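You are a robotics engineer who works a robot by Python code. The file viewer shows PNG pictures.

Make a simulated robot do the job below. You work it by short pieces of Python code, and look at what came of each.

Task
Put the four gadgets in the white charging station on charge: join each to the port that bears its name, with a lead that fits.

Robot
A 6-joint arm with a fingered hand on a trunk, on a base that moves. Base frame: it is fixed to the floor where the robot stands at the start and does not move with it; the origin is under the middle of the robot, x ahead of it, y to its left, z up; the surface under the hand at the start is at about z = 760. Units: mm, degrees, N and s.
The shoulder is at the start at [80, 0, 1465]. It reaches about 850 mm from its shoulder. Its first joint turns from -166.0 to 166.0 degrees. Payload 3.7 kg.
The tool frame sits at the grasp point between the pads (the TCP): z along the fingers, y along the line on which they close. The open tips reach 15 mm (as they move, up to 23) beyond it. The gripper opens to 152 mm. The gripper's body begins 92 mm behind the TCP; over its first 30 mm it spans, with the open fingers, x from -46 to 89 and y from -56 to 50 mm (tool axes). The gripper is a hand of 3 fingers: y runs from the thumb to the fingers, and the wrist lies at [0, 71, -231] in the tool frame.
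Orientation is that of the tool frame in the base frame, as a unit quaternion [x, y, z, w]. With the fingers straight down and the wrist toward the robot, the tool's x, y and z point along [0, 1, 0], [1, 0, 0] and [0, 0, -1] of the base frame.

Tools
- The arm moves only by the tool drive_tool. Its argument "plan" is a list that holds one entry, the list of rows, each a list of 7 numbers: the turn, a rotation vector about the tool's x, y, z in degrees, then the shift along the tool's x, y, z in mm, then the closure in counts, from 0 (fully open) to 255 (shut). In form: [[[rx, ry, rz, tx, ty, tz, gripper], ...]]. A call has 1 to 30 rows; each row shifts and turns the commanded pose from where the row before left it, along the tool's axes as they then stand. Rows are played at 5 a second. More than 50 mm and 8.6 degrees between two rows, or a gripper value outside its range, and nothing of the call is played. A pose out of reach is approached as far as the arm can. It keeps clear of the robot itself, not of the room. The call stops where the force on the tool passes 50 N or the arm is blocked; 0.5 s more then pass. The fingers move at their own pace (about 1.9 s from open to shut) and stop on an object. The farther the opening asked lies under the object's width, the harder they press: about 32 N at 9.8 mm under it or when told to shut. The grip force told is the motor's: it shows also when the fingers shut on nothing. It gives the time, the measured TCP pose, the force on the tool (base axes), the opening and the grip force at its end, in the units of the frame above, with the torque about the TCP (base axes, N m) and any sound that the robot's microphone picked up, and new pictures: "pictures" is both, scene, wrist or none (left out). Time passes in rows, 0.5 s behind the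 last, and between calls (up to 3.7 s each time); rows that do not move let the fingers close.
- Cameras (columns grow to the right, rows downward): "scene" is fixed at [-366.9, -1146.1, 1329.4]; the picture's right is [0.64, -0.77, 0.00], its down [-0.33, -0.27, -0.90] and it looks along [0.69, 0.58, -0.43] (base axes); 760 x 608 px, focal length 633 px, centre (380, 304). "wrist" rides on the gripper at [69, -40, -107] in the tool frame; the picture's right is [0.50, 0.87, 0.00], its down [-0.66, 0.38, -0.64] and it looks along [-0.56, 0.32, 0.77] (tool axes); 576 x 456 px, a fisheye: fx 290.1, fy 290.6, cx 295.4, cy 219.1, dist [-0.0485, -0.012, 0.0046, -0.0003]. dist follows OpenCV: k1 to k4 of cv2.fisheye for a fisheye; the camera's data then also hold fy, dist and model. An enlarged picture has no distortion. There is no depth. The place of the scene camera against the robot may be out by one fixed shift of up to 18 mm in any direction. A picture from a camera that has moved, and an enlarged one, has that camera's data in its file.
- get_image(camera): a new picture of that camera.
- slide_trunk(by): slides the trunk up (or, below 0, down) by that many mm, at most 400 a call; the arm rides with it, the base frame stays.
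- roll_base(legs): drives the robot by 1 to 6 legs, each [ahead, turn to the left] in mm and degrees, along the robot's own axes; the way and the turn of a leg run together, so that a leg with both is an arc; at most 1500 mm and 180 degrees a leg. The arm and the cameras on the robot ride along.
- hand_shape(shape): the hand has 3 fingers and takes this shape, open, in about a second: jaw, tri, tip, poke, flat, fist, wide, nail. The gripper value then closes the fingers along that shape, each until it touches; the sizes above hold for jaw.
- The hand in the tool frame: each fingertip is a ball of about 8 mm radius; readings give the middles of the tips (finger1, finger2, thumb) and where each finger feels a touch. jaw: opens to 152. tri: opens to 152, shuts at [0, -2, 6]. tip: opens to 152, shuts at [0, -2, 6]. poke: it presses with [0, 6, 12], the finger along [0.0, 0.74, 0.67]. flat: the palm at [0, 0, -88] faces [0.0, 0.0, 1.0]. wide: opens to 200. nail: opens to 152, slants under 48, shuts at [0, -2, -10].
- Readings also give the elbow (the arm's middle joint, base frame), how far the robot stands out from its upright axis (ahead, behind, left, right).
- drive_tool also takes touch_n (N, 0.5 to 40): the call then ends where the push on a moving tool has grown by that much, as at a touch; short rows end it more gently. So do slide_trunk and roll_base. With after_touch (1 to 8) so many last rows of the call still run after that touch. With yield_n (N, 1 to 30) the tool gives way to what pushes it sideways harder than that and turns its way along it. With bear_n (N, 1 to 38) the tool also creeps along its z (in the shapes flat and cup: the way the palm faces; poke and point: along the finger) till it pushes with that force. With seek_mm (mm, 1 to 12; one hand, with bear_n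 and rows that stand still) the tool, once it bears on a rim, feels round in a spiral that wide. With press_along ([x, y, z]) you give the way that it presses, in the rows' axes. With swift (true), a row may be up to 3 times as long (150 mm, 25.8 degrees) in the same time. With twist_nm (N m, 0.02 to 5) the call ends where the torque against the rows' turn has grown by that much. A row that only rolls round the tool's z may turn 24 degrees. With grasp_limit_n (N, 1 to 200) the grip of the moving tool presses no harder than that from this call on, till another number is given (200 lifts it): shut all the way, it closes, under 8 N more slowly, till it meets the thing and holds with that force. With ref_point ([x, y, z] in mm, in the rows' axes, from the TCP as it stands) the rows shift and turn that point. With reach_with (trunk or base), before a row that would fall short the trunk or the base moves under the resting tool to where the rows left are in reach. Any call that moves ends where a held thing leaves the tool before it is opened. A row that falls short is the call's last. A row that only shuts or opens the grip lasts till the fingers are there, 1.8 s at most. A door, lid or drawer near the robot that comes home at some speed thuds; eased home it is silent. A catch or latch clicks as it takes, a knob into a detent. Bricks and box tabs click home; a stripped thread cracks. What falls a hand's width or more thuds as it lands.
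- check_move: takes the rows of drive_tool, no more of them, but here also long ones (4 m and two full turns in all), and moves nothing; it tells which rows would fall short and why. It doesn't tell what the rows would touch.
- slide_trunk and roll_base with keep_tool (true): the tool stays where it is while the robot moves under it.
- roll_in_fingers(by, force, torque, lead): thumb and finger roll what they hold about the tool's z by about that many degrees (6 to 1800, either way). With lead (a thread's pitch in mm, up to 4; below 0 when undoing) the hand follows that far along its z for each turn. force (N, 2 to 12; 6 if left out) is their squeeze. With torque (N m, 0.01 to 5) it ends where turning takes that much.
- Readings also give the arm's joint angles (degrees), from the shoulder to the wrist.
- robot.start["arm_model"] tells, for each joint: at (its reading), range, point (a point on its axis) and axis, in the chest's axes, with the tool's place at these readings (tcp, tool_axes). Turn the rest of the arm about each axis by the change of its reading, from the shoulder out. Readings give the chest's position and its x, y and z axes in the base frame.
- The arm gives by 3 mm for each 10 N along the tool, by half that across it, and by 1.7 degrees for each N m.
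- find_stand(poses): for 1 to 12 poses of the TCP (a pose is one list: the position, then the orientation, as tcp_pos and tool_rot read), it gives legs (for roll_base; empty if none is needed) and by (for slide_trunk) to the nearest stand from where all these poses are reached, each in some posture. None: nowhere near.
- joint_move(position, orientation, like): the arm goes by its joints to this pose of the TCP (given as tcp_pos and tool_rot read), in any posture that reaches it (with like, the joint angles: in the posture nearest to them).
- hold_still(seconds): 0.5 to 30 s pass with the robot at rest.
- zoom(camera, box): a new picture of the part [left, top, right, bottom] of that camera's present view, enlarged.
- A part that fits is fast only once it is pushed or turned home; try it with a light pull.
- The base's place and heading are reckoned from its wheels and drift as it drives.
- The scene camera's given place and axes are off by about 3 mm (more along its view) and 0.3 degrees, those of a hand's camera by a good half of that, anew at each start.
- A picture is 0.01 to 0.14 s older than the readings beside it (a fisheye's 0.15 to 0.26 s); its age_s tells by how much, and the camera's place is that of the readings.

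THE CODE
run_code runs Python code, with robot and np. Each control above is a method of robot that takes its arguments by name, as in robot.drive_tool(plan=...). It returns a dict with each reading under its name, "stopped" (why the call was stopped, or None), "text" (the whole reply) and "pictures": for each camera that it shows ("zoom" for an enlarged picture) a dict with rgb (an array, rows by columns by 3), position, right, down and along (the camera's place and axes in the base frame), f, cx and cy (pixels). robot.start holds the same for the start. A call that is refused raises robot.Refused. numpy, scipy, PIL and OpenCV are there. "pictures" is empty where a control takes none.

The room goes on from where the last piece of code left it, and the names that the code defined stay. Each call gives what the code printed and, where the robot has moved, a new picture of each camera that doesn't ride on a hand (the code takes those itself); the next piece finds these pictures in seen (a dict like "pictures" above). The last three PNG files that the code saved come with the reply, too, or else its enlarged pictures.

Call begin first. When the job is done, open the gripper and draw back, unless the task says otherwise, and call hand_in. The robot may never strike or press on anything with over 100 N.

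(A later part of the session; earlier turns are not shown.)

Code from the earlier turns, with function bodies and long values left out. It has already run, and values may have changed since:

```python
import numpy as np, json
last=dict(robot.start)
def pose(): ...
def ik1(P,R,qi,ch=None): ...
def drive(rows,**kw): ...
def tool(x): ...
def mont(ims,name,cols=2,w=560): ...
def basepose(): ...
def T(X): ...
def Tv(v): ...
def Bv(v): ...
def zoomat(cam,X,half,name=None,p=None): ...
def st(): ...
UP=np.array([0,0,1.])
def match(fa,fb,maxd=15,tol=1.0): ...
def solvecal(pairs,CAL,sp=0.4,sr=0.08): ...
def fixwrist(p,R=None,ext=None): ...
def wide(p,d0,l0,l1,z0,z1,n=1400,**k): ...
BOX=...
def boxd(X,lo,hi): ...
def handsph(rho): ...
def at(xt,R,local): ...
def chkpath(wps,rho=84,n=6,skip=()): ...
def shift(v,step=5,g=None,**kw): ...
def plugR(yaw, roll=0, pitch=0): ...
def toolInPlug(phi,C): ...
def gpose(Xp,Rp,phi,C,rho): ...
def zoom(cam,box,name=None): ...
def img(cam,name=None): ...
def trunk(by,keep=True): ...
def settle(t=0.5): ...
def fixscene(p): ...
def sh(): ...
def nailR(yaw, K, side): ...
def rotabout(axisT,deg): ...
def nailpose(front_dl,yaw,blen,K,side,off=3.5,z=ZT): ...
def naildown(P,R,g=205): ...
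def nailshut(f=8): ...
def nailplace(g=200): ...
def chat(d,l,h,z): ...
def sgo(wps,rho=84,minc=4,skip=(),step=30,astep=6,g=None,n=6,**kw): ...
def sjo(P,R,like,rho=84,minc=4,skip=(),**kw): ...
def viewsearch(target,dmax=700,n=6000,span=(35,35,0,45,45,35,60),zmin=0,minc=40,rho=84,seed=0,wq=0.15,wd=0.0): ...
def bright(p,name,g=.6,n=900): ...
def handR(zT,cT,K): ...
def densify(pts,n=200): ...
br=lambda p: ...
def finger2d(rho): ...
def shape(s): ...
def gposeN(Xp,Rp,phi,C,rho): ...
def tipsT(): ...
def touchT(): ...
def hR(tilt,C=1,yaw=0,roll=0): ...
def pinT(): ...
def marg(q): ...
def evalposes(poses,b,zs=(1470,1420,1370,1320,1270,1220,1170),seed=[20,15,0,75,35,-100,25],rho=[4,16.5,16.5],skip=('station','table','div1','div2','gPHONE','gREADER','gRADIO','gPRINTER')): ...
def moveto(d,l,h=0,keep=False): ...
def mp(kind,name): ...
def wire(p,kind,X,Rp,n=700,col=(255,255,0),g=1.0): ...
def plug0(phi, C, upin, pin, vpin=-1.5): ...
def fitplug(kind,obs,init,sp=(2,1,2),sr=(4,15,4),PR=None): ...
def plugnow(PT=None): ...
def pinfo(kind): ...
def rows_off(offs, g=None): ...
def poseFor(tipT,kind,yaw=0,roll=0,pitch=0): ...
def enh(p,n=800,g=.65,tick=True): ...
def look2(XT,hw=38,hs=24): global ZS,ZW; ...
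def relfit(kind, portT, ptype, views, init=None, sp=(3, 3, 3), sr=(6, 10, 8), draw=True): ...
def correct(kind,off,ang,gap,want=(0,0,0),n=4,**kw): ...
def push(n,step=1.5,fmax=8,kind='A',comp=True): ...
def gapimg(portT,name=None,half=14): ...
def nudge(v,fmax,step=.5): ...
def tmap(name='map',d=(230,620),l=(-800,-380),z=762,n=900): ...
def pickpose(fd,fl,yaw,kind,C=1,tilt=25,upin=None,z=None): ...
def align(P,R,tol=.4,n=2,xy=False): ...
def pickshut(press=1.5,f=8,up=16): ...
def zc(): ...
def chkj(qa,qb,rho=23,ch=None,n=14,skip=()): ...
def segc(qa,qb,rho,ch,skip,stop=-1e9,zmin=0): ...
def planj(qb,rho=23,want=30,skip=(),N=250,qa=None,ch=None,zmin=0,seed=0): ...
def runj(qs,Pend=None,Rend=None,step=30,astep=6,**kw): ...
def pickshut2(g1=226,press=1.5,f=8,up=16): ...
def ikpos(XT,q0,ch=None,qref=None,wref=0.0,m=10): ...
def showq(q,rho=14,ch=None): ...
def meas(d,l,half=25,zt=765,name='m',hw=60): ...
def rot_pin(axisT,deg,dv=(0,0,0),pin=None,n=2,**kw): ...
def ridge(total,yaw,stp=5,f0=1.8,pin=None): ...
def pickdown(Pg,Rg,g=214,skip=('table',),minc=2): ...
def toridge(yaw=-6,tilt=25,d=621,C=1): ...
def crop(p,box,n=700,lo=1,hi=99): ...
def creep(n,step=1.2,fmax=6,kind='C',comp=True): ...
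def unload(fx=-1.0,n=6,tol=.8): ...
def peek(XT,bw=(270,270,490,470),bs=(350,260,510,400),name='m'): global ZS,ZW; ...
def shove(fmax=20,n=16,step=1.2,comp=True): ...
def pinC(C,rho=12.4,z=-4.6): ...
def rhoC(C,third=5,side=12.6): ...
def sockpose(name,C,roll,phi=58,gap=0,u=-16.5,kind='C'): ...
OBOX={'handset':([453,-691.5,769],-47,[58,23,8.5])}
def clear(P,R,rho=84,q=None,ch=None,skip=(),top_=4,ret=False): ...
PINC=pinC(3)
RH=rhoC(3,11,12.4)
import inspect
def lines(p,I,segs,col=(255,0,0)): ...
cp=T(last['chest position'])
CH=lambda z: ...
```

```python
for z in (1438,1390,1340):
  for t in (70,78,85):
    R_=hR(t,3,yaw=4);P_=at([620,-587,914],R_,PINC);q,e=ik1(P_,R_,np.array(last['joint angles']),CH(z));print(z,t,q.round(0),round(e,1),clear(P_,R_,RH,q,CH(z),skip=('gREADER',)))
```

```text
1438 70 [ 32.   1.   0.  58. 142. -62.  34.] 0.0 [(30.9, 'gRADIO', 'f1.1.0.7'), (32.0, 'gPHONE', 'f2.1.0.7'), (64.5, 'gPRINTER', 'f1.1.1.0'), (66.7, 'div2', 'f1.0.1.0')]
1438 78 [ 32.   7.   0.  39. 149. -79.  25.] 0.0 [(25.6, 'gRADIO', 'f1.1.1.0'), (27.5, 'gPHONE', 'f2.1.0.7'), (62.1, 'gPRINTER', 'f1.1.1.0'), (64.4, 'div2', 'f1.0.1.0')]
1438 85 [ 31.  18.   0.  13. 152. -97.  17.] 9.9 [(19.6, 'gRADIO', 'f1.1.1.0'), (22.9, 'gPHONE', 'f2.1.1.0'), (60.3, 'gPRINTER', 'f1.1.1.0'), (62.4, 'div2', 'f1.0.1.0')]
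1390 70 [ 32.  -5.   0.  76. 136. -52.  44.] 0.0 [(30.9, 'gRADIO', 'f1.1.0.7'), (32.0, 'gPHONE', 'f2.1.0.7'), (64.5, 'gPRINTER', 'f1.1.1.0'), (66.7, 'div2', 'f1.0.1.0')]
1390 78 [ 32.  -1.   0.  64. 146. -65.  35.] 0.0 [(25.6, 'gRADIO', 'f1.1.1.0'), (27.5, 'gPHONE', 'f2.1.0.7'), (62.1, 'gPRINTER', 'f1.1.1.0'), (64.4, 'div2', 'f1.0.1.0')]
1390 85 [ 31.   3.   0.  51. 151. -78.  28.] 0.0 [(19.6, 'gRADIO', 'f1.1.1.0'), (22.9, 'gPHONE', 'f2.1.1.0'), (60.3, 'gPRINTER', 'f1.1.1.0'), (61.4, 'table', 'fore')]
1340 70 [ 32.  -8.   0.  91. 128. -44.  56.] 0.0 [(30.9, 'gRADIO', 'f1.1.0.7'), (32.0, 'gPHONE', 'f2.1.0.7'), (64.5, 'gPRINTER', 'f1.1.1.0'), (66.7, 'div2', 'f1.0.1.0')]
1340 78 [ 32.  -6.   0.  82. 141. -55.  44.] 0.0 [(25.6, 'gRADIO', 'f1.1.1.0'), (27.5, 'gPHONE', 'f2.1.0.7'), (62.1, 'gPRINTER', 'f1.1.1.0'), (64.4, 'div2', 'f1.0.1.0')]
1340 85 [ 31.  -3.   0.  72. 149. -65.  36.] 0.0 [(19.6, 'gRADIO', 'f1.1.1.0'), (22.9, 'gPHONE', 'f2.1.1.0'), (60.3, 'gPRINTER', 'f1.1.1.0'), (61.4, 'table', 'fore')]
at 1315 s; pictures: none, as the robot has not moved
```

```python
trunk(-100);settle();sh()
R_=hR(78,3,yaw=4);P_=at([624,-586.8,934],R_,PINC)
sgo((P_,R_),rho=RH,step=4,astep=2,skip=('gREADER',));align(P_,R_,xy=True);sh();print(T(tool(PINC)))
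ims=[enh(zoomat('scene',tool(PINC),30))]
shift([0,0,-24],step=.8,touch_n=1.3);settle();sh();print(T(tool(PINC)),tipsT())
ims+=[enh(zoomat('scene',tool(PINC),30)),enh(zoomat('wrist',tool(PINC),60))];mont(ims,'m',w=650)
```

```text
trunk None 1341.0
T [ 626.42 -586.96  935.4 ] F [ 0.15 -0.14 -0.27] w 7.1 gf 9.8 tips [[11.7, 6.2, -10.1], [-10.1, 6.1, -11.4], [-0.1, -6.5, -14.0]] touch [[5.6, 6.6, -7.3], [-4.0, 6.5, -8.0], None]
worst ((42.0, 'gPHONE', 'f2.1.1.0'), array([ 629.77, -586.4 ,  939.11])) ikerr 0.0 q [ 31.41  -6.62   0.    86.57 139.36 -50.87  46.59]
T [ 629.49 -586.47  937.1 ] F [ 0.16 -0.23  0.04] w 7.1 gf 9.8 tips [[11.7, 6.2, -10.1], [-10.1, 6.1, -11.4], [-0.1, -6.5, -14.0]] touch [[4.7, 6.8, -7.2], [-4.4, 6.7, -7.6], None]
[ 623.72 -586.84  931.98]
STOP: stopped in row 21: the force on the tool changed by as much as was asked; the commanded pose now lies on the row's line, as far along as the tool got []
T [ 631.39 -587.04  923.1 ] F [-0.19 -0.15  1.04] w 7.1 gf 9.8 tips [[11.7, 6.2, -10.1], [-10.1, 6.1, -11.4], [-0.1, -6.5, -14.0]] touch [[5.6, 7.0, -6.6], [-4.1, 6.8, -7.6], None]
[ 625.62 -587.44  917.98] [[ 621.1  -599.5   919.07]
 [ 618.28 -577.85  919.51]
 [ 619.05 -587.86  932.34]]
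at 1335 s; pictures: scene, m.png
```

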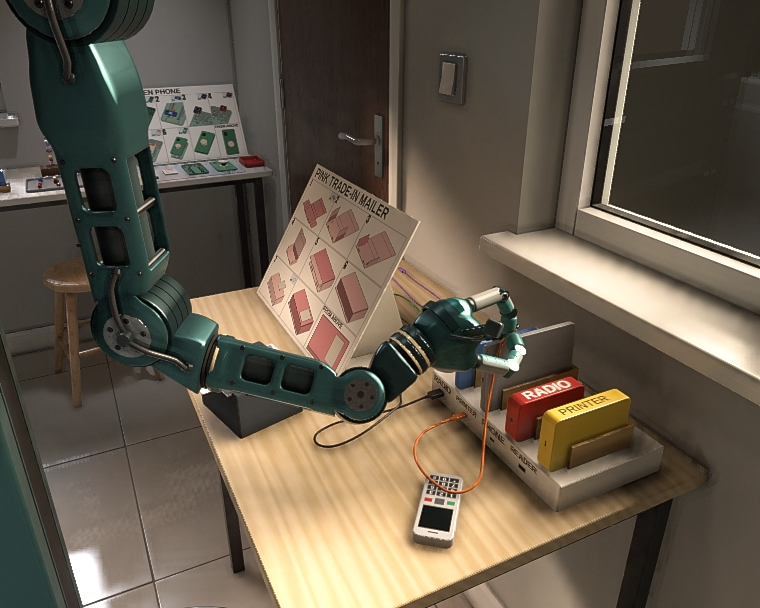

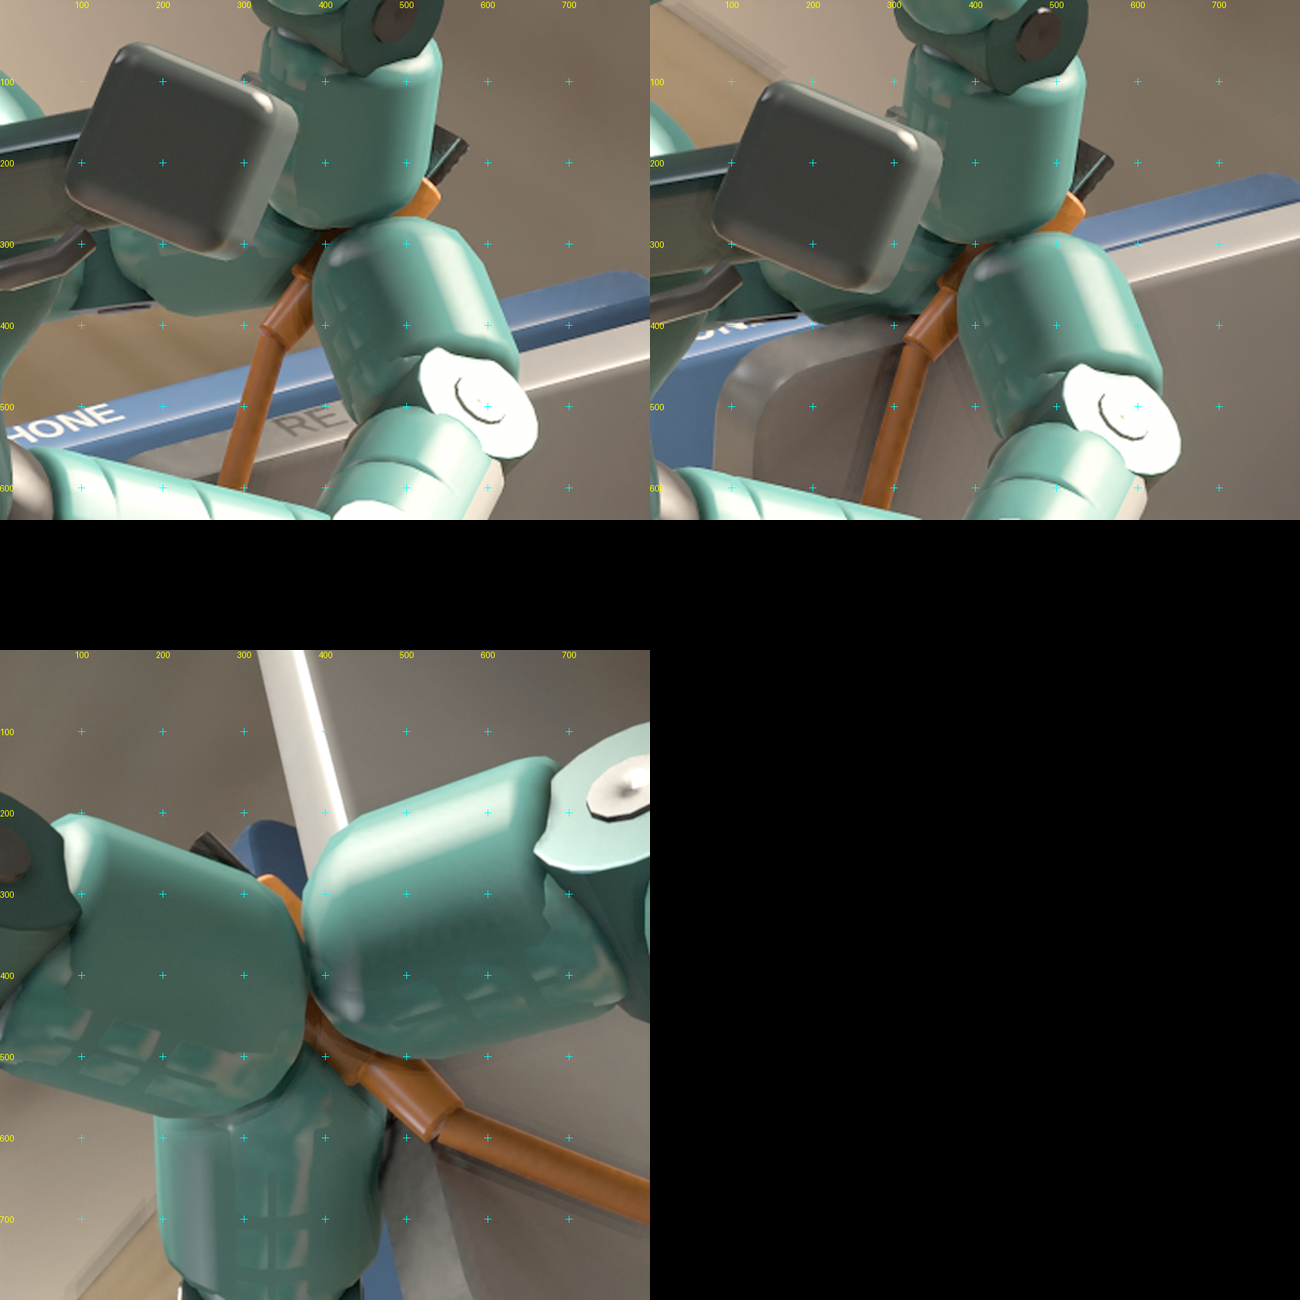

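```python
shift([0,0,12],step=2)
def pinmid(): 
    t=np.array(last['fingertips'],float);return t[[k for k in range(3) if k!=CC-1]].mean(0)
CC=3;PM=pinmid();print(PM)
R_=hR(78,3,yaw=-3);P_=at([622,-585.8,932],R_,PM)
sgo((P_,R_),rho=RH,step=3,astep=2,skip=('gREADER',));align(P_,R_,xy=True);sh();print(tipsT())
ims=[enh(zoomat('wrist',tool(PINC),60))]
shift([0,0,-20],step=.7,touch_n=1.3);settle();sh();print(T(tool(PINC)),tipsT())
ims+=[enh(zoomat('wrist',tool(PINC),60)),enh(zoomat('scene',tool(PINC),30))];mont(ims,'m',w=650)
```

```text
[  0.8    6.15 -10.75]
worst ((34.2, 'gPHONE', 'f2.1.1.0'), array([ 633.82, -585.62,  935.78])) ikerr 0.0 q [ 24.66  -8.19   0.    87.33 152.66 -43.93  30.73]
T [ 634.32 -587.49  936.5 ] F [ 0.1  -0.4  -0.14] w 7.0 gf 10.0 tips [[11.7, 6.2, -10.1], [-10.1, 6.1, -11.4], [-0.1, -6.5, -14.0]] touch [[5.2, 7.1, -6.8], [-4.2, 7.2, -8.7], None]
[[ 622.55 -598.59  932.53]
 [ 622.44 -576.75  932.93]
 [ 622.01 -586.76  945.78]]
STOP: stopped in row 19: the force on the tool changed by as much as was asked; the commanded pose now lies on the row's line, as far along as the tool got []
T [ 633.21 -586.23  924.8 ] F [-0.06 -0.4   1.03] w 7.0 gf 9.3 tips [[11.7, 6.2, -10.1], [-10.1, 6.1, -11.4], [-0.1, -6.5, -14.0]] touch [[4.6, 6.7, -7.4], [-4.7, 6.9, -8.2], None]
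[ 627.42 -585.96  919.71] [[ 621.49 -597.38  920.88]
 [ 621.28 -575.55  921.23]
 [ 620.91 -585.53  934.1 ]]
at 1354 s; pictures: scene, m.png
```

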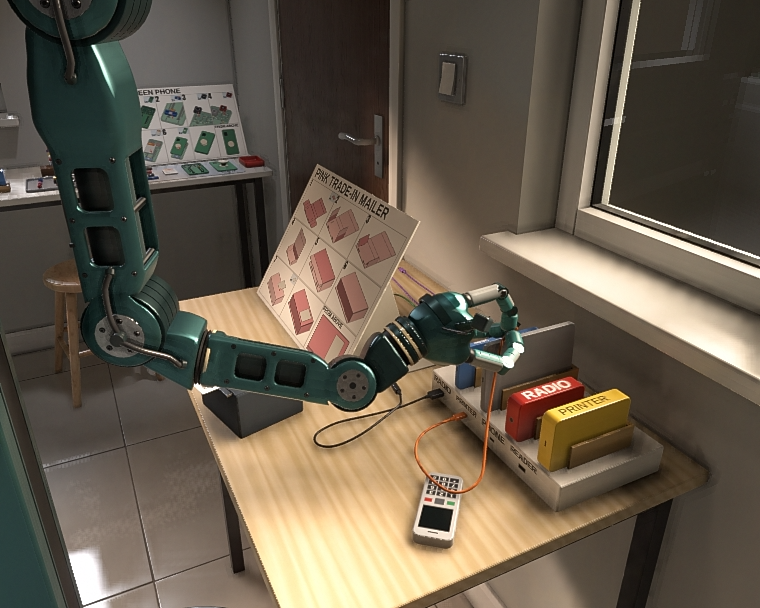

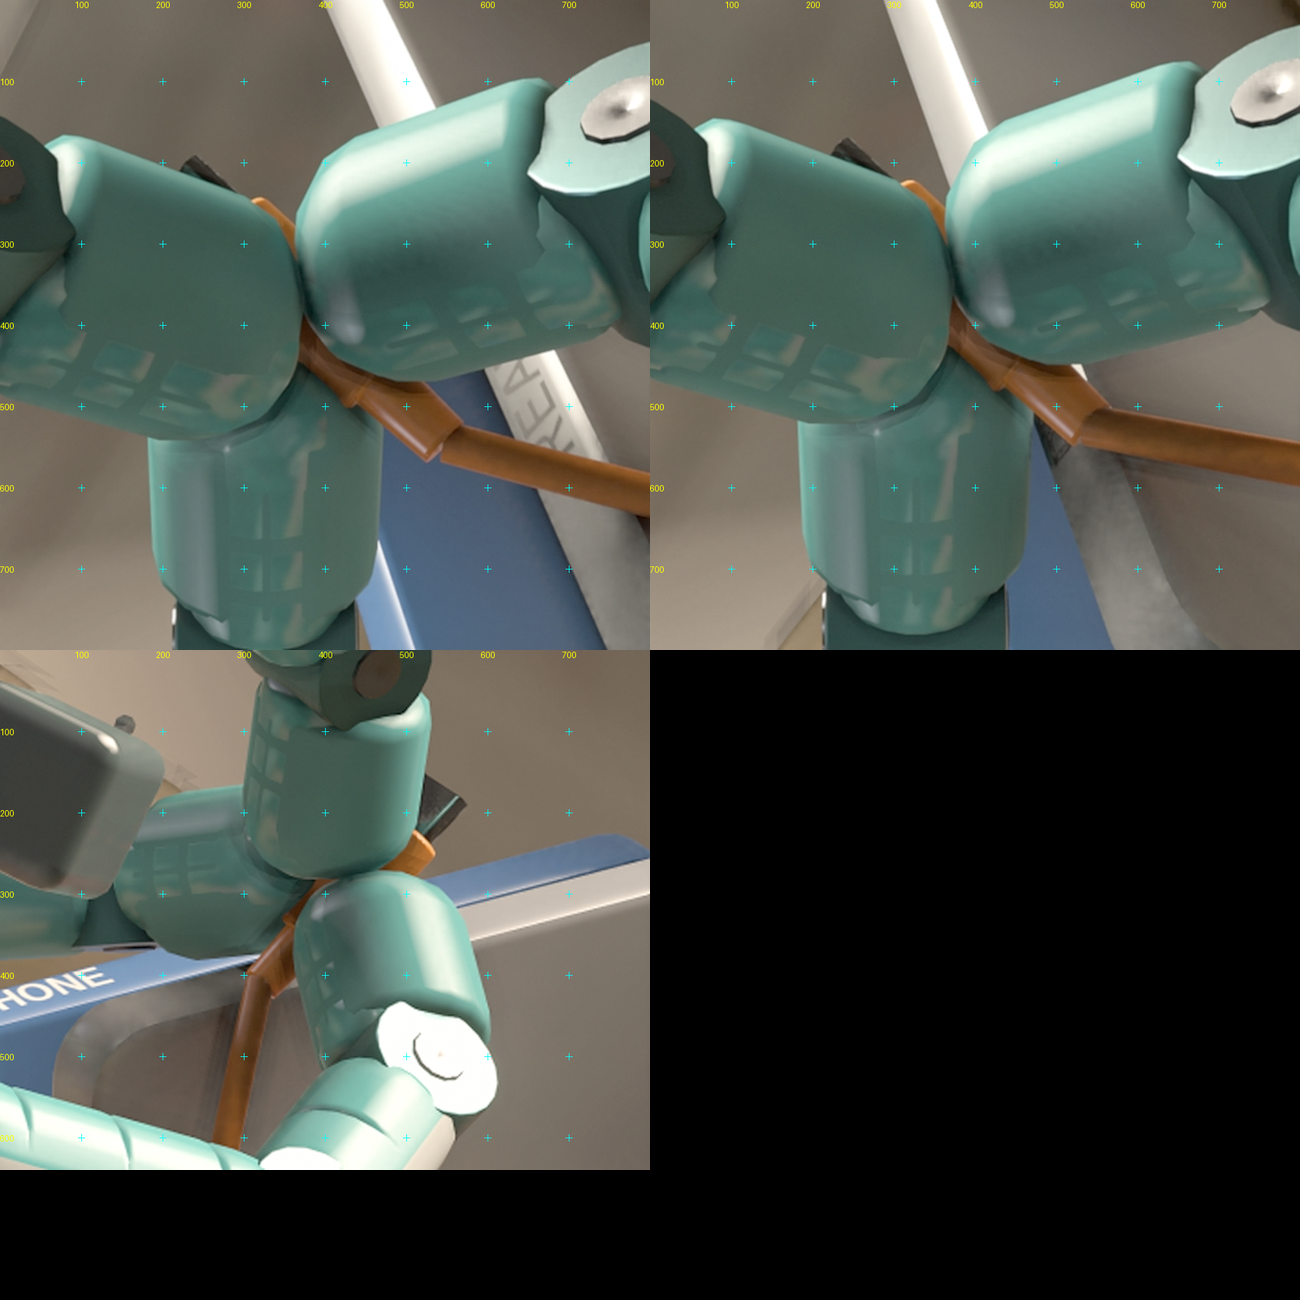

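```python
ims=[]
for i in range(8):
    F=nudge([0,.3 if i<3 else 0,-1],6)
    if i%2 or F[2]>4: ims+=[enh(zoomat('wrist',tool(PINC),60)),enh(zoomat('scene',tool(PINC),30))]
    if F[2]>4: break
print(tipsT());mont(ims[-4:],'m',w=650)
```

```text
[ 633.61 -584.41  923.5 ] F [ 0.1  -1.11  1.77] w 7.0 gf 10.0 [array([ 623.66, -588.94,  918.22]), array([ 624.92, -580.29,  919.26]), None] None [] []
[ 633.6  -584.64  923.3 ] F [ 0.04 -0.87  2.79] w 7.0 gf 10.1 [array([ 624.96, -589.13,  918.35]), array([ 625.18, -580.33,  918.38]), None] None [] []
[ 633.87 -585.5   924.2 ] F [ 0.53 -1.82  3.7 ] w 7.0 gf 10.4 [array([ 624.01, -590.25,  919.29]), array([ 625.03, -581.69,  920.28]), None] None [] []
[ 634.   -585.77  924.  ] F [ 0.3  -1.03  4.81] w 7.0 gf 9.7 [array([ 623.52, -589.67,  918.91]), array([ 625.44, -580.16,  919.52]), None] None [] []
[[ 622.28 -596.92  920.02]
 [ 622.08 -575.09  920.39]
 [ 621.66 -585.08  933.25]]
at 1369 s; pictures: scene, m.png
```

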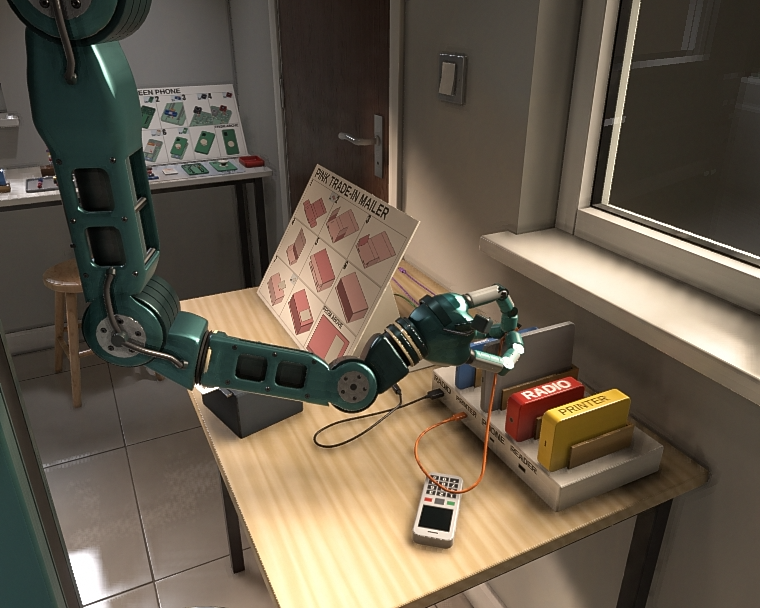

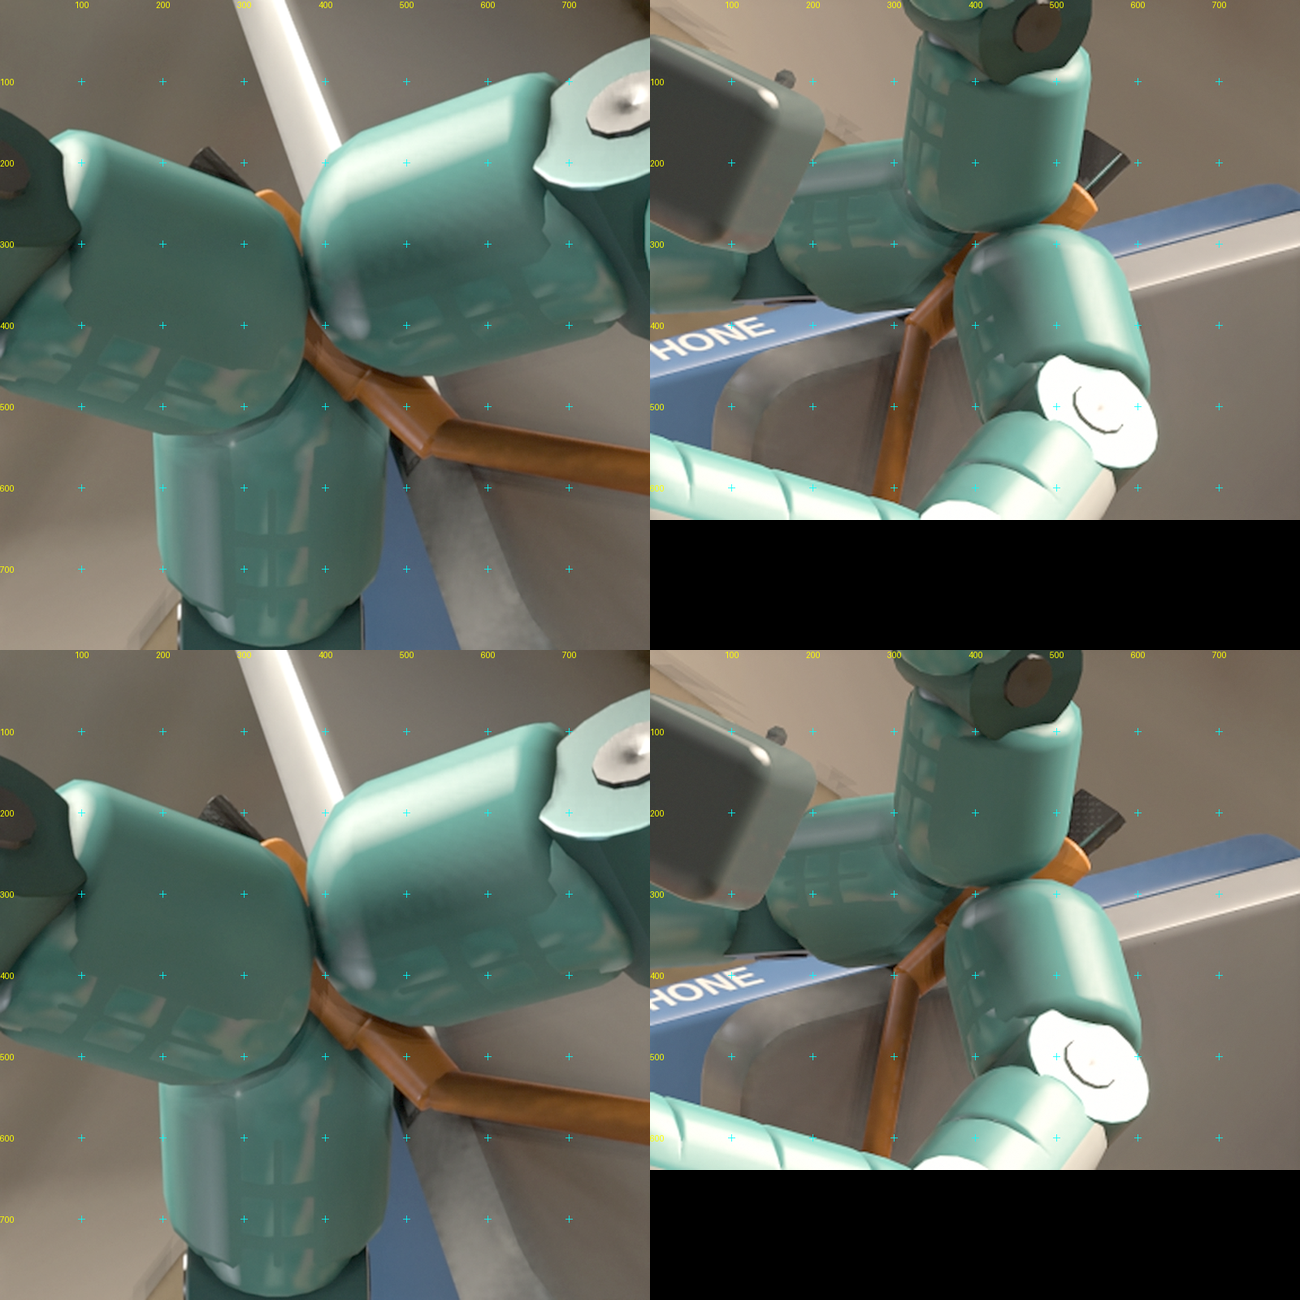

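```python
nudge([0,-.4,2.2],6)
drive([[0,0,0,0,0,0,255]]*2,grasp_limit_n=2);settle();sh()
ims=[enh(zoomat('wrist',tool(PINC),60)),enh(zoomat('scene',tool(PINC),30))]
for i in range(6):
    F=Tv(last['mean force']);F=nudge([0,np.clip(F[1]*.5,-.6,.6)*(abs(F[1])>.5),-1],6)
    if F[2]>3.5: break
ims+=[enh(zoomat('wrist',tool(PINC),60)),enh(zoomat('scene',tool(PINC),30))]
print(tipsT());mont(ims[-4:],'m',w=650)
```

```text
[ 633.85 -585.95  924.2 ] F [ 0.32 -0.99  3.25] w 7.0 gf 9.1 [array([ 623.16, -590.24,  919.17]), array([ 624.83, -580.91,  920.14]), None] None [] []
T [ 633.76 -585.99  924.3 ] F [ 0.17 -0.79  1.65] w 7.7 gf 2.0 tips [[11.9, 5.8, -10.1], [-10.5, 5.7, -10.2], [-0.1, -10.9, -9.9]] touch [[5.5, 8.1, -7.5], [-5.4, 7.7, -8.4], None]
[ 633.8  -586.08  923.7 ] F [ 0.48 -0.38  2.16] w 7.7 gf 1.9 [array([ 623.99, -590.8 ,  917.14]), array([ 624.42, -580.61,  917.78]), None] None [] []
[ 633.39 -586.37  922.5 ] F [ 0.43 -0.25  3.01] w 7.7 gf 2.1 [array([ 623.94, -591.31,  916.27]), array([ 624.26, -581.22,  916.42]), None] None [] []
[ 634.28 -586.41  922.3 ] F [ 1.13 -0.4   3.42] w 7.7 gf 1.9 [array([ 624.91, -590.26,  916.68]), array([ 625.82, -581.19,  914.54]), None] None [] []
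[ 633.86 -585.72  920.7 ] F [ 1.9  -0.56  3.76] w 7.7 gf 2.0 [array([ 624.29, -591.15,  914.5 ]), array([ 626.21, -580.74,  914.8 ]), None] None [] []
[[ 622.73 -597.38  915.9 ]
 [ 623.25 -574.68  917.22]
 [ 626.45 -585.23  933.41]]
at 1387 s; pictures: scene, m.png
```

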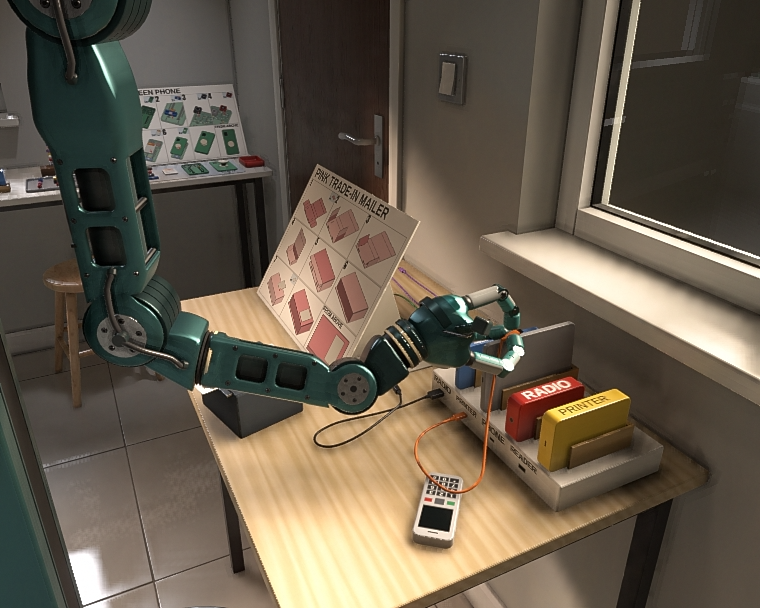

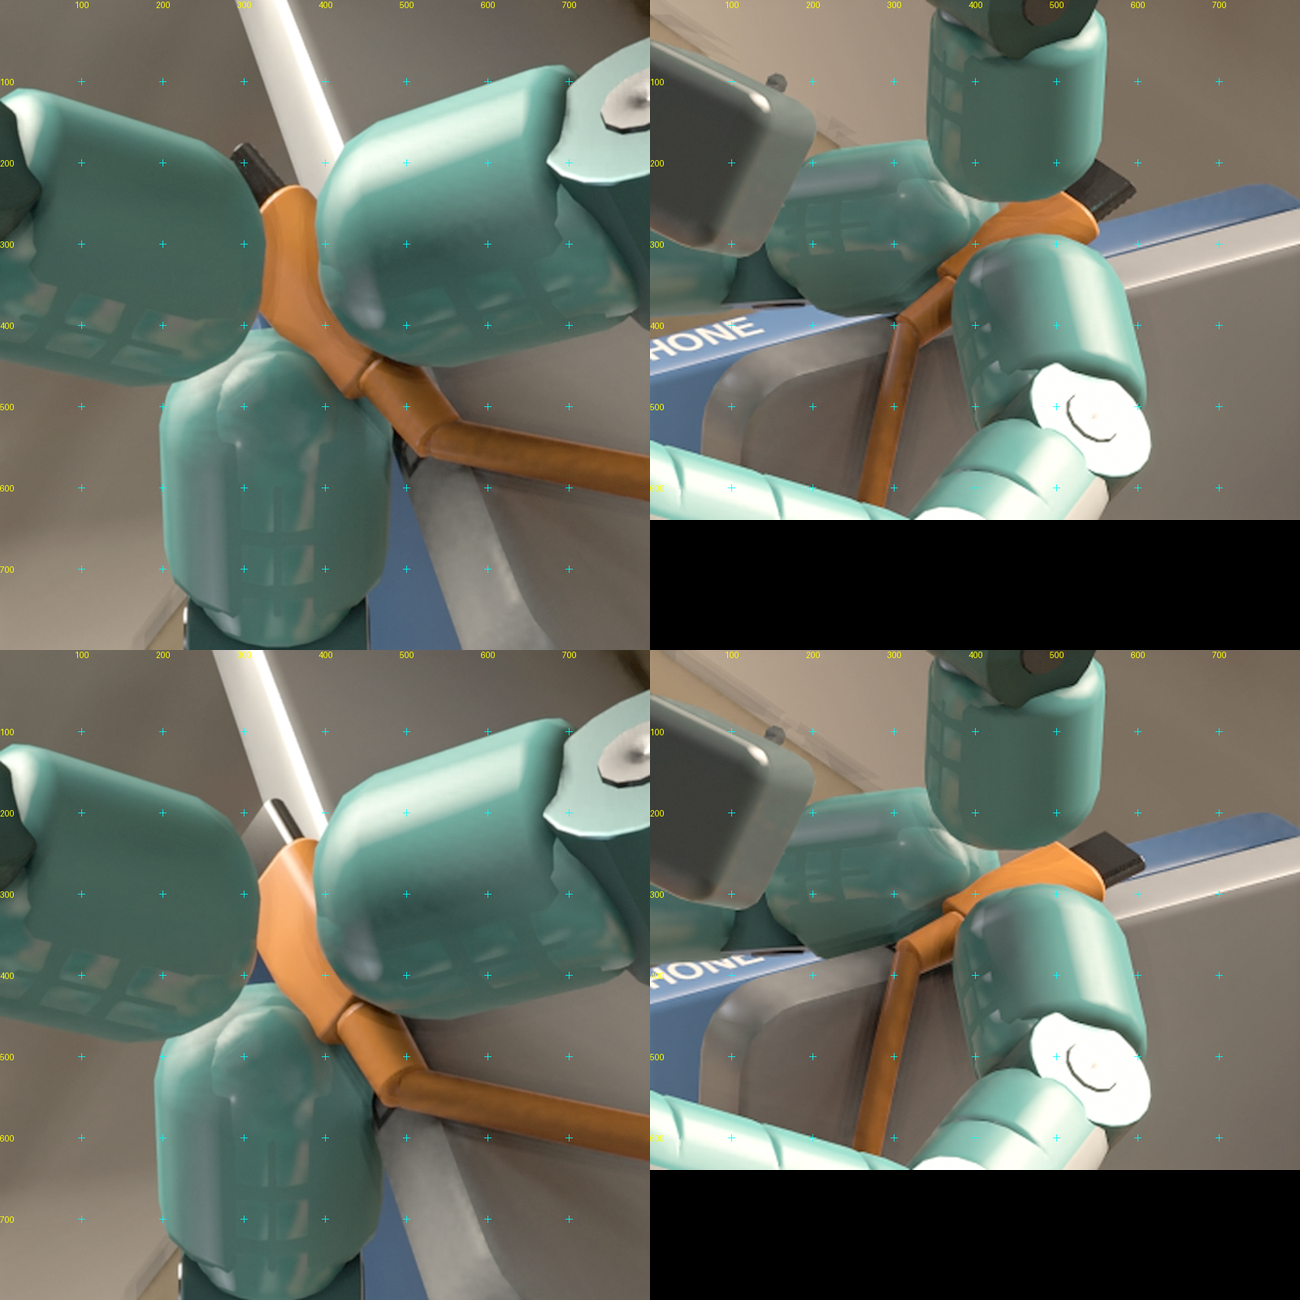

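```python
ims=[]
for f in (4,6):
    drive([[0,0,0,0,0,0,255]]*3,grasp_limit_n=f);settle();sh();ims+=[enh(zoomat('scene',tool(PINC),30))]
nudge([.5,0,3],6);sh();ims+=[enh(zoomat('scene',tool(PINC),30))]
nudge([0,0,5],6);sh();ims+=[enh(zoomat('scene',tool(PINC),30))]
mont(ims,'m',w=650)
```

```text
T [ 633.9  -585.81  920.7 ] F [ 1.63 -0.85  3.81] w 7.4 gf 3.3 tips [[12.2, 6.9, -9.3], [-10.5, 5.7, -10.2], [0.4, -10.3, -11.2]] touch [[5.4, 7.5, -7.1], [-5.0, 8.1, -7.3], None]
T [ 633.95 -585.68  920.7 ] F [ 2.01 -0.75  4.  ] w 7.5 gf 5.5 tips [[12.2, 6.9, -9.3], [-10.5, 5.7, -10.2], [-0.5, -8.9, -12.3]] touch [[5.2, 8.3, -7.6], [-5.5, 8.3, -5.5], None]
[ 633.65 -587.46  922.2 ] F [ 0.58 -0.28  2.13] w 7.5 gf 6.1 [array([ 624.92, -592.31,  915.51]), array([ 625.74, -582.24,  916.87]), None] None [] []
T [ 633.65 -587.46  922.2 ] F [ 0.58 -0.28  2.13] w 7.5 gf 6.1 tips [[12.2, 6.9, -9.3], [-10.5, 5.7, -10.2], [-0.5, -8.9, -12.3]] touch [[5.3, 8.3, -6.9], [-4.8, 6.9, -6.9], None]
[ 635.07 -586.72  927.7 ] F [-0.3  -0.08  0.25] w 7.9 gf 6.5 [array([ 626.77, -591.31,  921.55]), array([ 626.6 , -582.29,  921.98]), None] None [] []
T [ 635.07 -586.72  927.7 ] F [-0.3  -0.08  0.25] w 7.9 gf 6.5 tips [[11.1, 7.2, -10.3], [-10.5, 5.7, -10.2], [-0.5, -8.9, -12.3]] touch [[5.0, 7.7, -6.6], [-4.0, 7.4, -7.3], None]
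at 1404 s; pictures: scene, m.png
```

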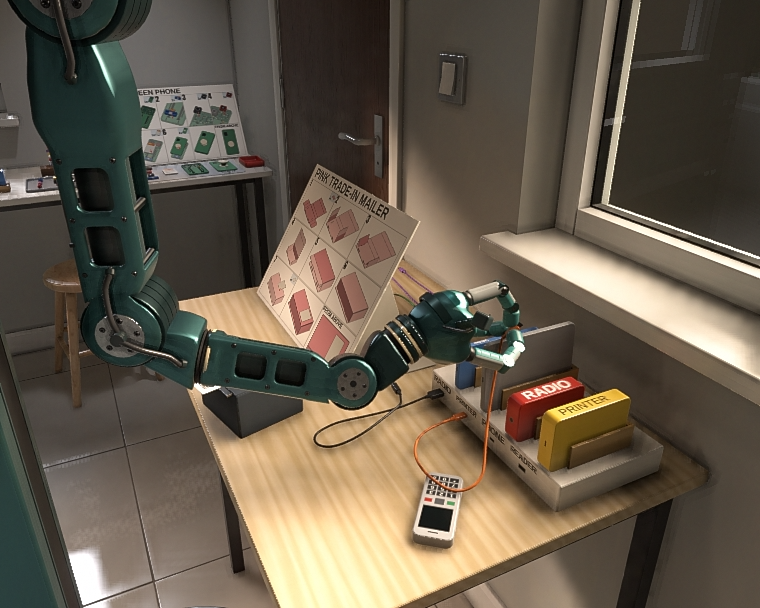

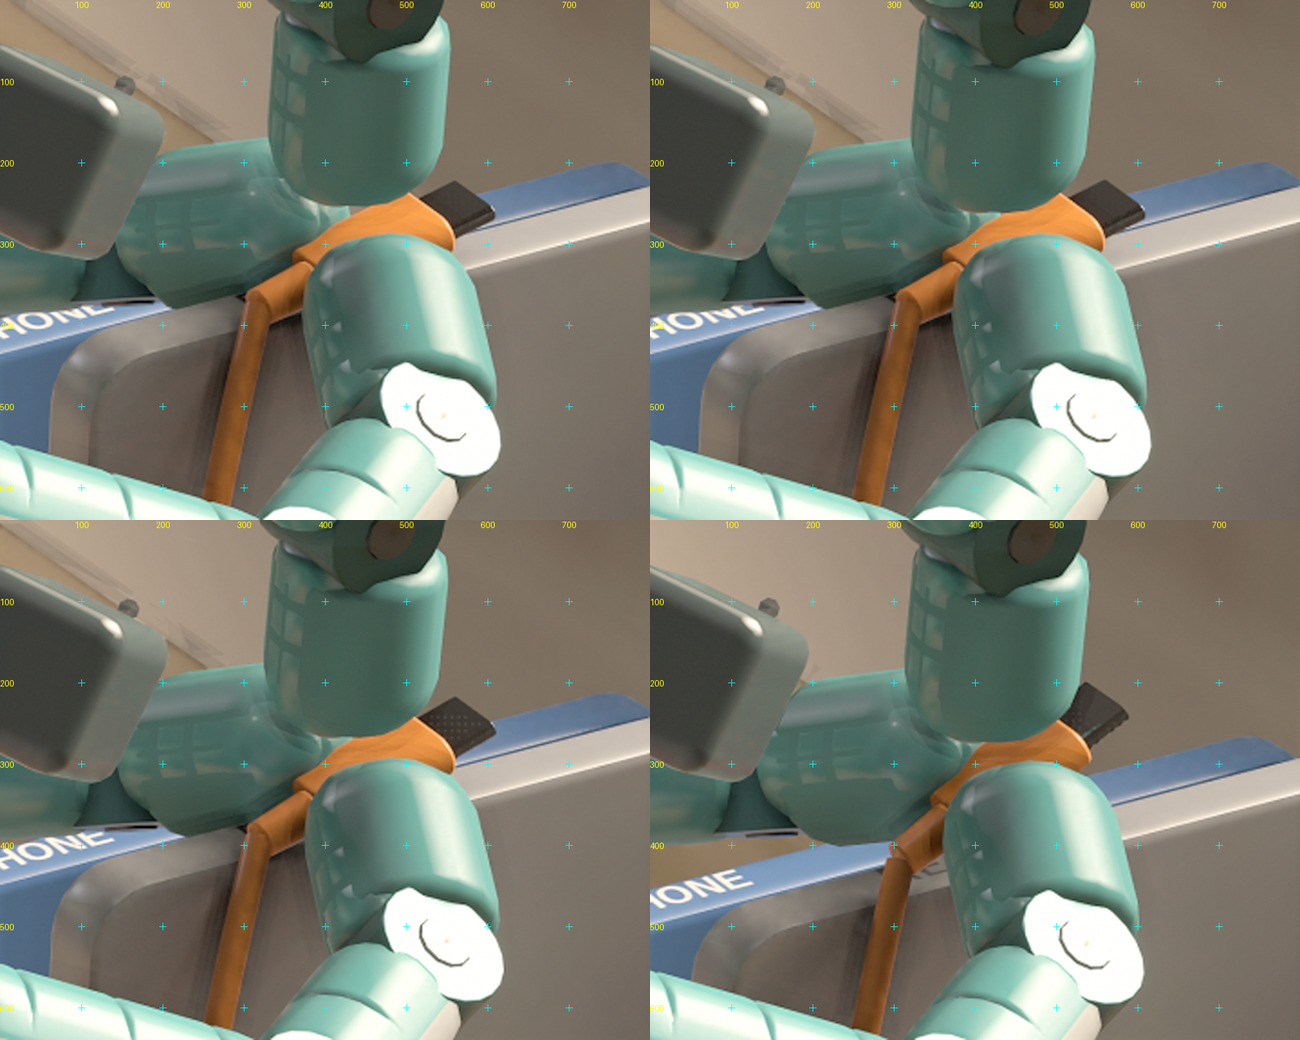

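```python
shift([0,0,12],step=3)
RH=rhoC(3,9,12.8);PINC=np.array([.4,7.5,-7.])
Pn,Rn=pose()
sgo((Pn+Bv([-75,0,0]),Rn),rho=RH,step=10)
settle();sh();st()
for z in (1341,1300):
  for gap in (45,25,2,-6.6):
    P_,R_=sockpose('PRINTER',3,-90,56,gap,u=-12)
    q,e=ik1(P_,R_,np.array([47,-2,0,69,106,-58,-28.]),CH(z))
    print(z,gap,q.round(0),round(e,1),clear(P_,R_,RH,q,CH(z)))
mont([enh(zoomat('wrist',tool(PINC),60)),enh(zoomat('scene',tool(PINC),30))],'m',w=650)
```

```text
worst ((11.2, 'gREADER', 'f1.0.0.3'), array([ 621.92, -586.24,  937.6 ])) ikerr 0.0 q [ 35.21 -18.73   0.    96.16 143.12 -50.99  41.62]
T [ 559.14 -584.84  939.1 ] F [-0.02 -0.28  0.02] w 7.9 gf 5.9 tips [[11.1, 7.2, -10.3], [-9.7, 6.0, -10.6], [-0.5, -8.9, -12.3]] touch [[4.5, 7.6, -7.3], [-3.8, 6.9, -8.6], None]
T [ 559.14 -584.84  939.1 ] zdir [ 0.98 -0.05 -0.21] ydir [-0.21  0.01 -0.98] F [-0.58 -0.91 -0.3 ] w 7.9 gf 5.9 q [35.1, -18.9, 0.0, 96.8, 143.0, -50.6, 41.8]
1341 45 [ 53.  -5.   0.  66. 106. -63. -33.] 0.0 [(5.8, 'handset', 'f2.1.1.0'), (18.9, 'table', 'f2.1.1.0'), (43.4, 'gRADIO', 'f3.0.1.0'), (45.6, 'gPRINTER', 'f3.0.0.7')]
1341 25 [ 49.  -3.   0.  64. 109. -60. -34.] 0.0 [(8.5, 'handset', 'palm'), (18.9, 'table', 'f2.1.1.0'), (24.4, 'gRADIO', 'f3.1.0.3'), (26.4, 'gPRINTER', 'f3.0.0.3')]
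1341 2 [ 45.  -0.   0.  61. 112. -57. -36.] 0.0 [(1.8, 'gRADIO', 'f3.1.0.3'), (4.5, 'gPRINTER', 'f3.0.0.0'), (8.5, 'handset', 'palm'), (18.9, 'table', 'f2.1.1.0')]
1341 -6.6 [ 44.   1.   0.  59. 113. -56. -37.] 0.0 [(-5.7, 'gRADIO', 'f3.1.0.3'), (-3.8, 'gPRINTER', 'f3.0.0.0'), (8.5, 'handset', 'palm'), (14.0, 'station', 'f2.0.0.7')]
1300 45 [ 53.  -9.   0.  80. 101. -61. -22.] 0.0 [(5.8, 'handset', 'f2.1.1.0'), (18.9, 'table', 'f2.1.1.0'), (43.4, 'gRADIO', 'f3.0.1.0'), (45.6, 'gPRINTER', 'f3.0.0.7')]
1300 25 [ 49.  -7.   0.  78. 103. -57. -22.] 0.0 [(8.5, 'handset', 'palm'), (18.9, 'table', 'f2.1.1.0'), (24.4, 'gRADIO', 'f3.1.0.3'), (26.4, 'gPRINTER', 'f3.0.0.3')]
1300 2 [ 45.  -5.   0.  76. 105. -53. -24.] 0.0 [(1.8, 'gRADIO', 'f3.1.0.3'), (4.5, 'gPRINTER', 'f3.0.0.0'), (8.5, 'handset', 'palm'), (18.9, 'table', 'f2.1.1.0')]
1300 -6.6 [ 44.  -4.   0.  75. 105. -52. -24.] 0.0 [(-5.7, 'gRADIO', 'f3.1.0.3'), (-3.8, 'gPRINTER', 'f3.0.0.0'), (8.5, 'handset', 'palm'), (14.0, 'station', 'f2.0.0.7')]
at 1414 s; pictures: scene, m.png
```

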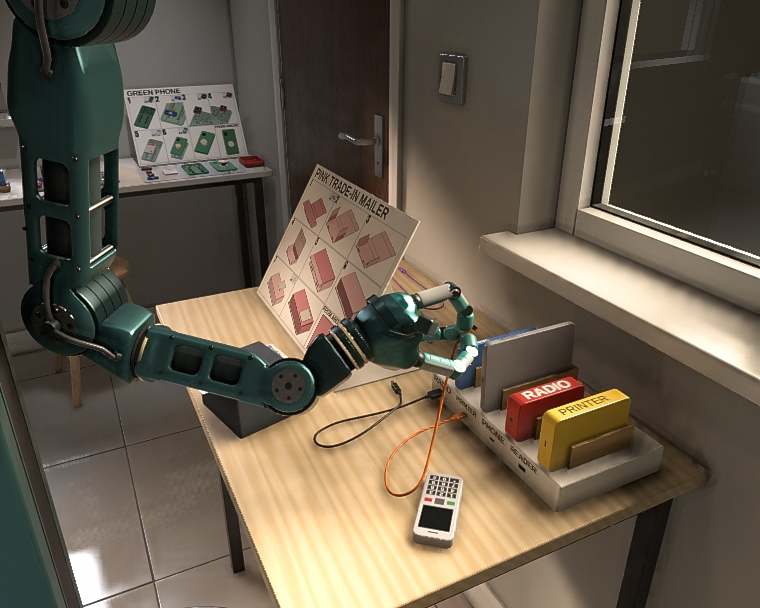

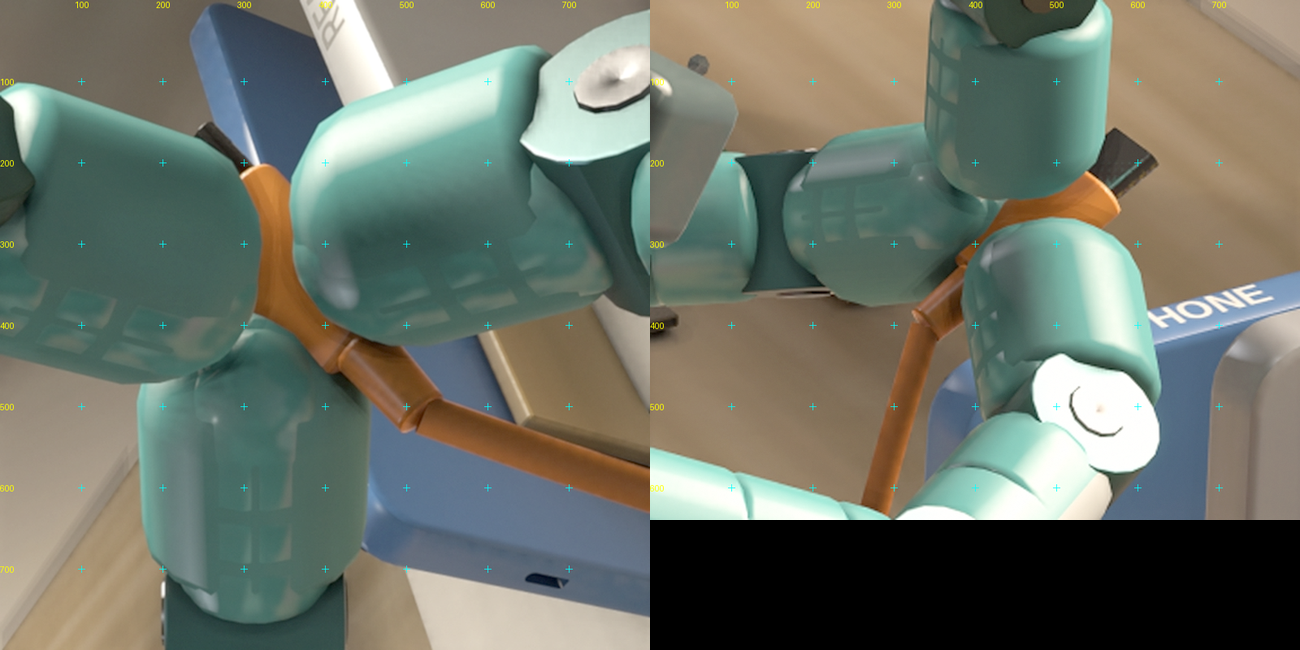

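```python
trunk(-40);settle()
P2,R2=sockpose('PRINTER',3,-90,53,25,u=-12)
R1=plugR(0,-45)@toolInPlug(62,3);P1=at([545,-655,925],R1,PINC)
w=[(P1,R1),(P2+UP*45,R2),(P2+UP*10,R2)]
sgo(w,rho=RH,step=10,astep=3,n=8);settle();sh();st()
mont([enh(zoomat('wrist',tool(PINC),90)),enh(zoomat('scene',tool(PINC),50))],'m',w=700)
```

```text
trunk None 1302.8
worst ((18.4, 'handset', 'f2.2.0.3'), array([ 559.52, -719.36,  850.  ])) ikerr 0.0 q [ 46.55  -8.92   0.    81.82 104.32 -51.21 -22.16]
T [ 559.93 -721.1   851.9 ] F [-0.39 -0.08 -0.28] w 4.9 gf 5.9 tips [[11.0, 6.5, -9.1], [-10.3, 7.5, -10.5], [0.2, -8.5, -13.2]] touch [[5.1, 7.8, -4.6], [-4.1, 6.8, -6.3], None]
T [ 559.93 -721.1   851.9 ] zdir [ 0.8 -0.6  0. ] ydir [-0.6 -0.8 -0. ] F [-0.05 -0.13 -0.8 ] w 4.9 gf 5.9 q [46.9, -8.6, 0.0, 81.4, 104.4, -51.8, -22.3]
at 1428 s; pictures: scene, m.png
```

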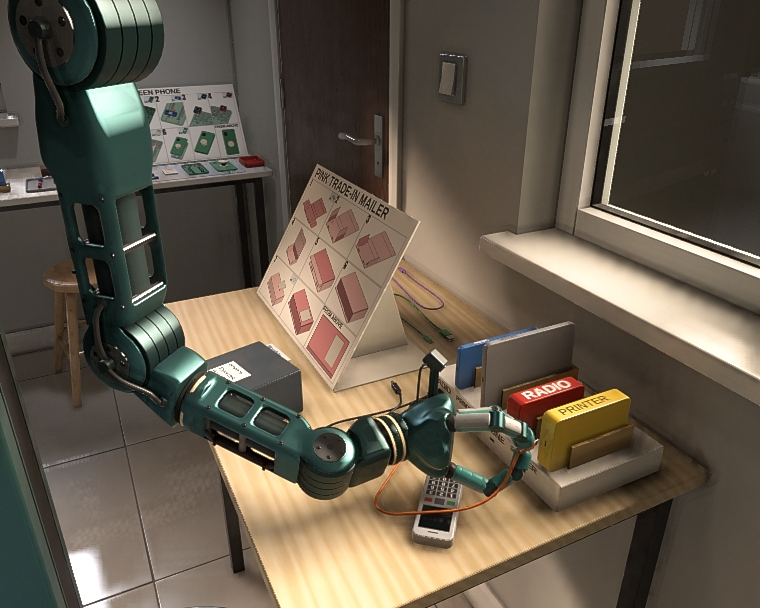

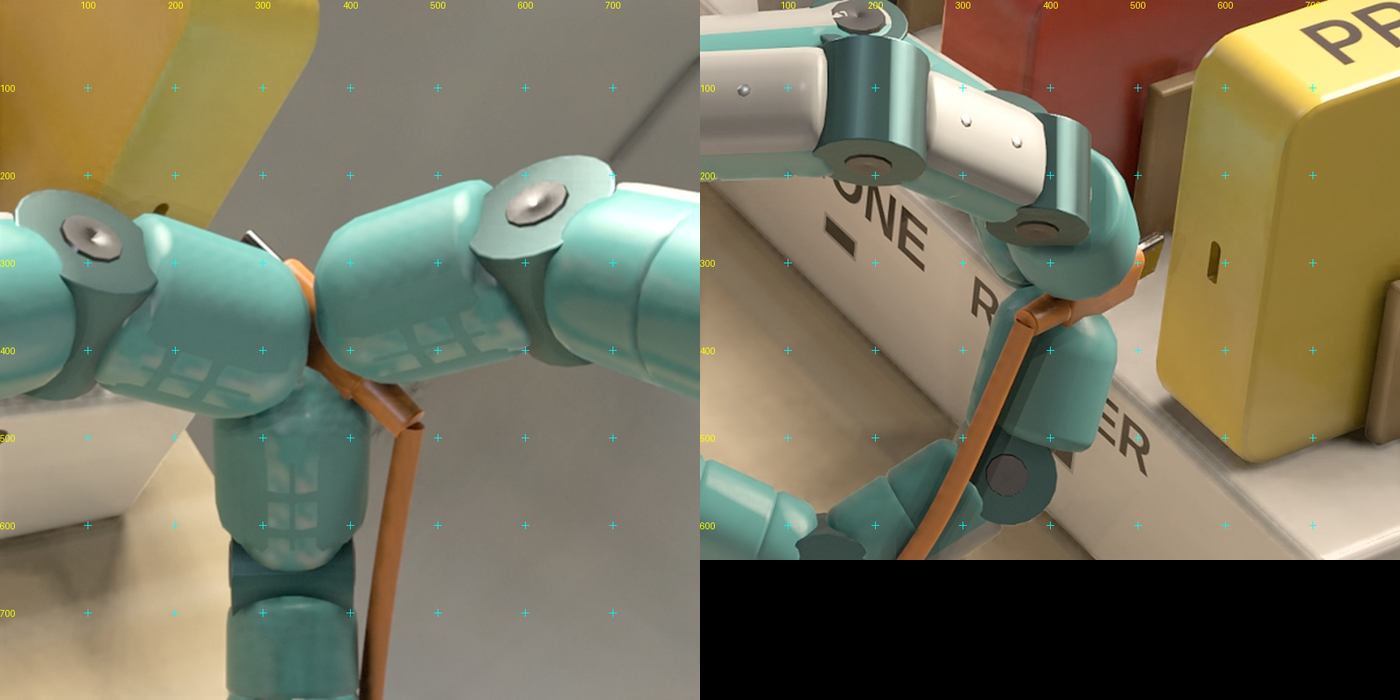

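```python
look2([574,-719,846],45,24)
```

```text
at 1428 s; pictures: zw.png, zs.png
```

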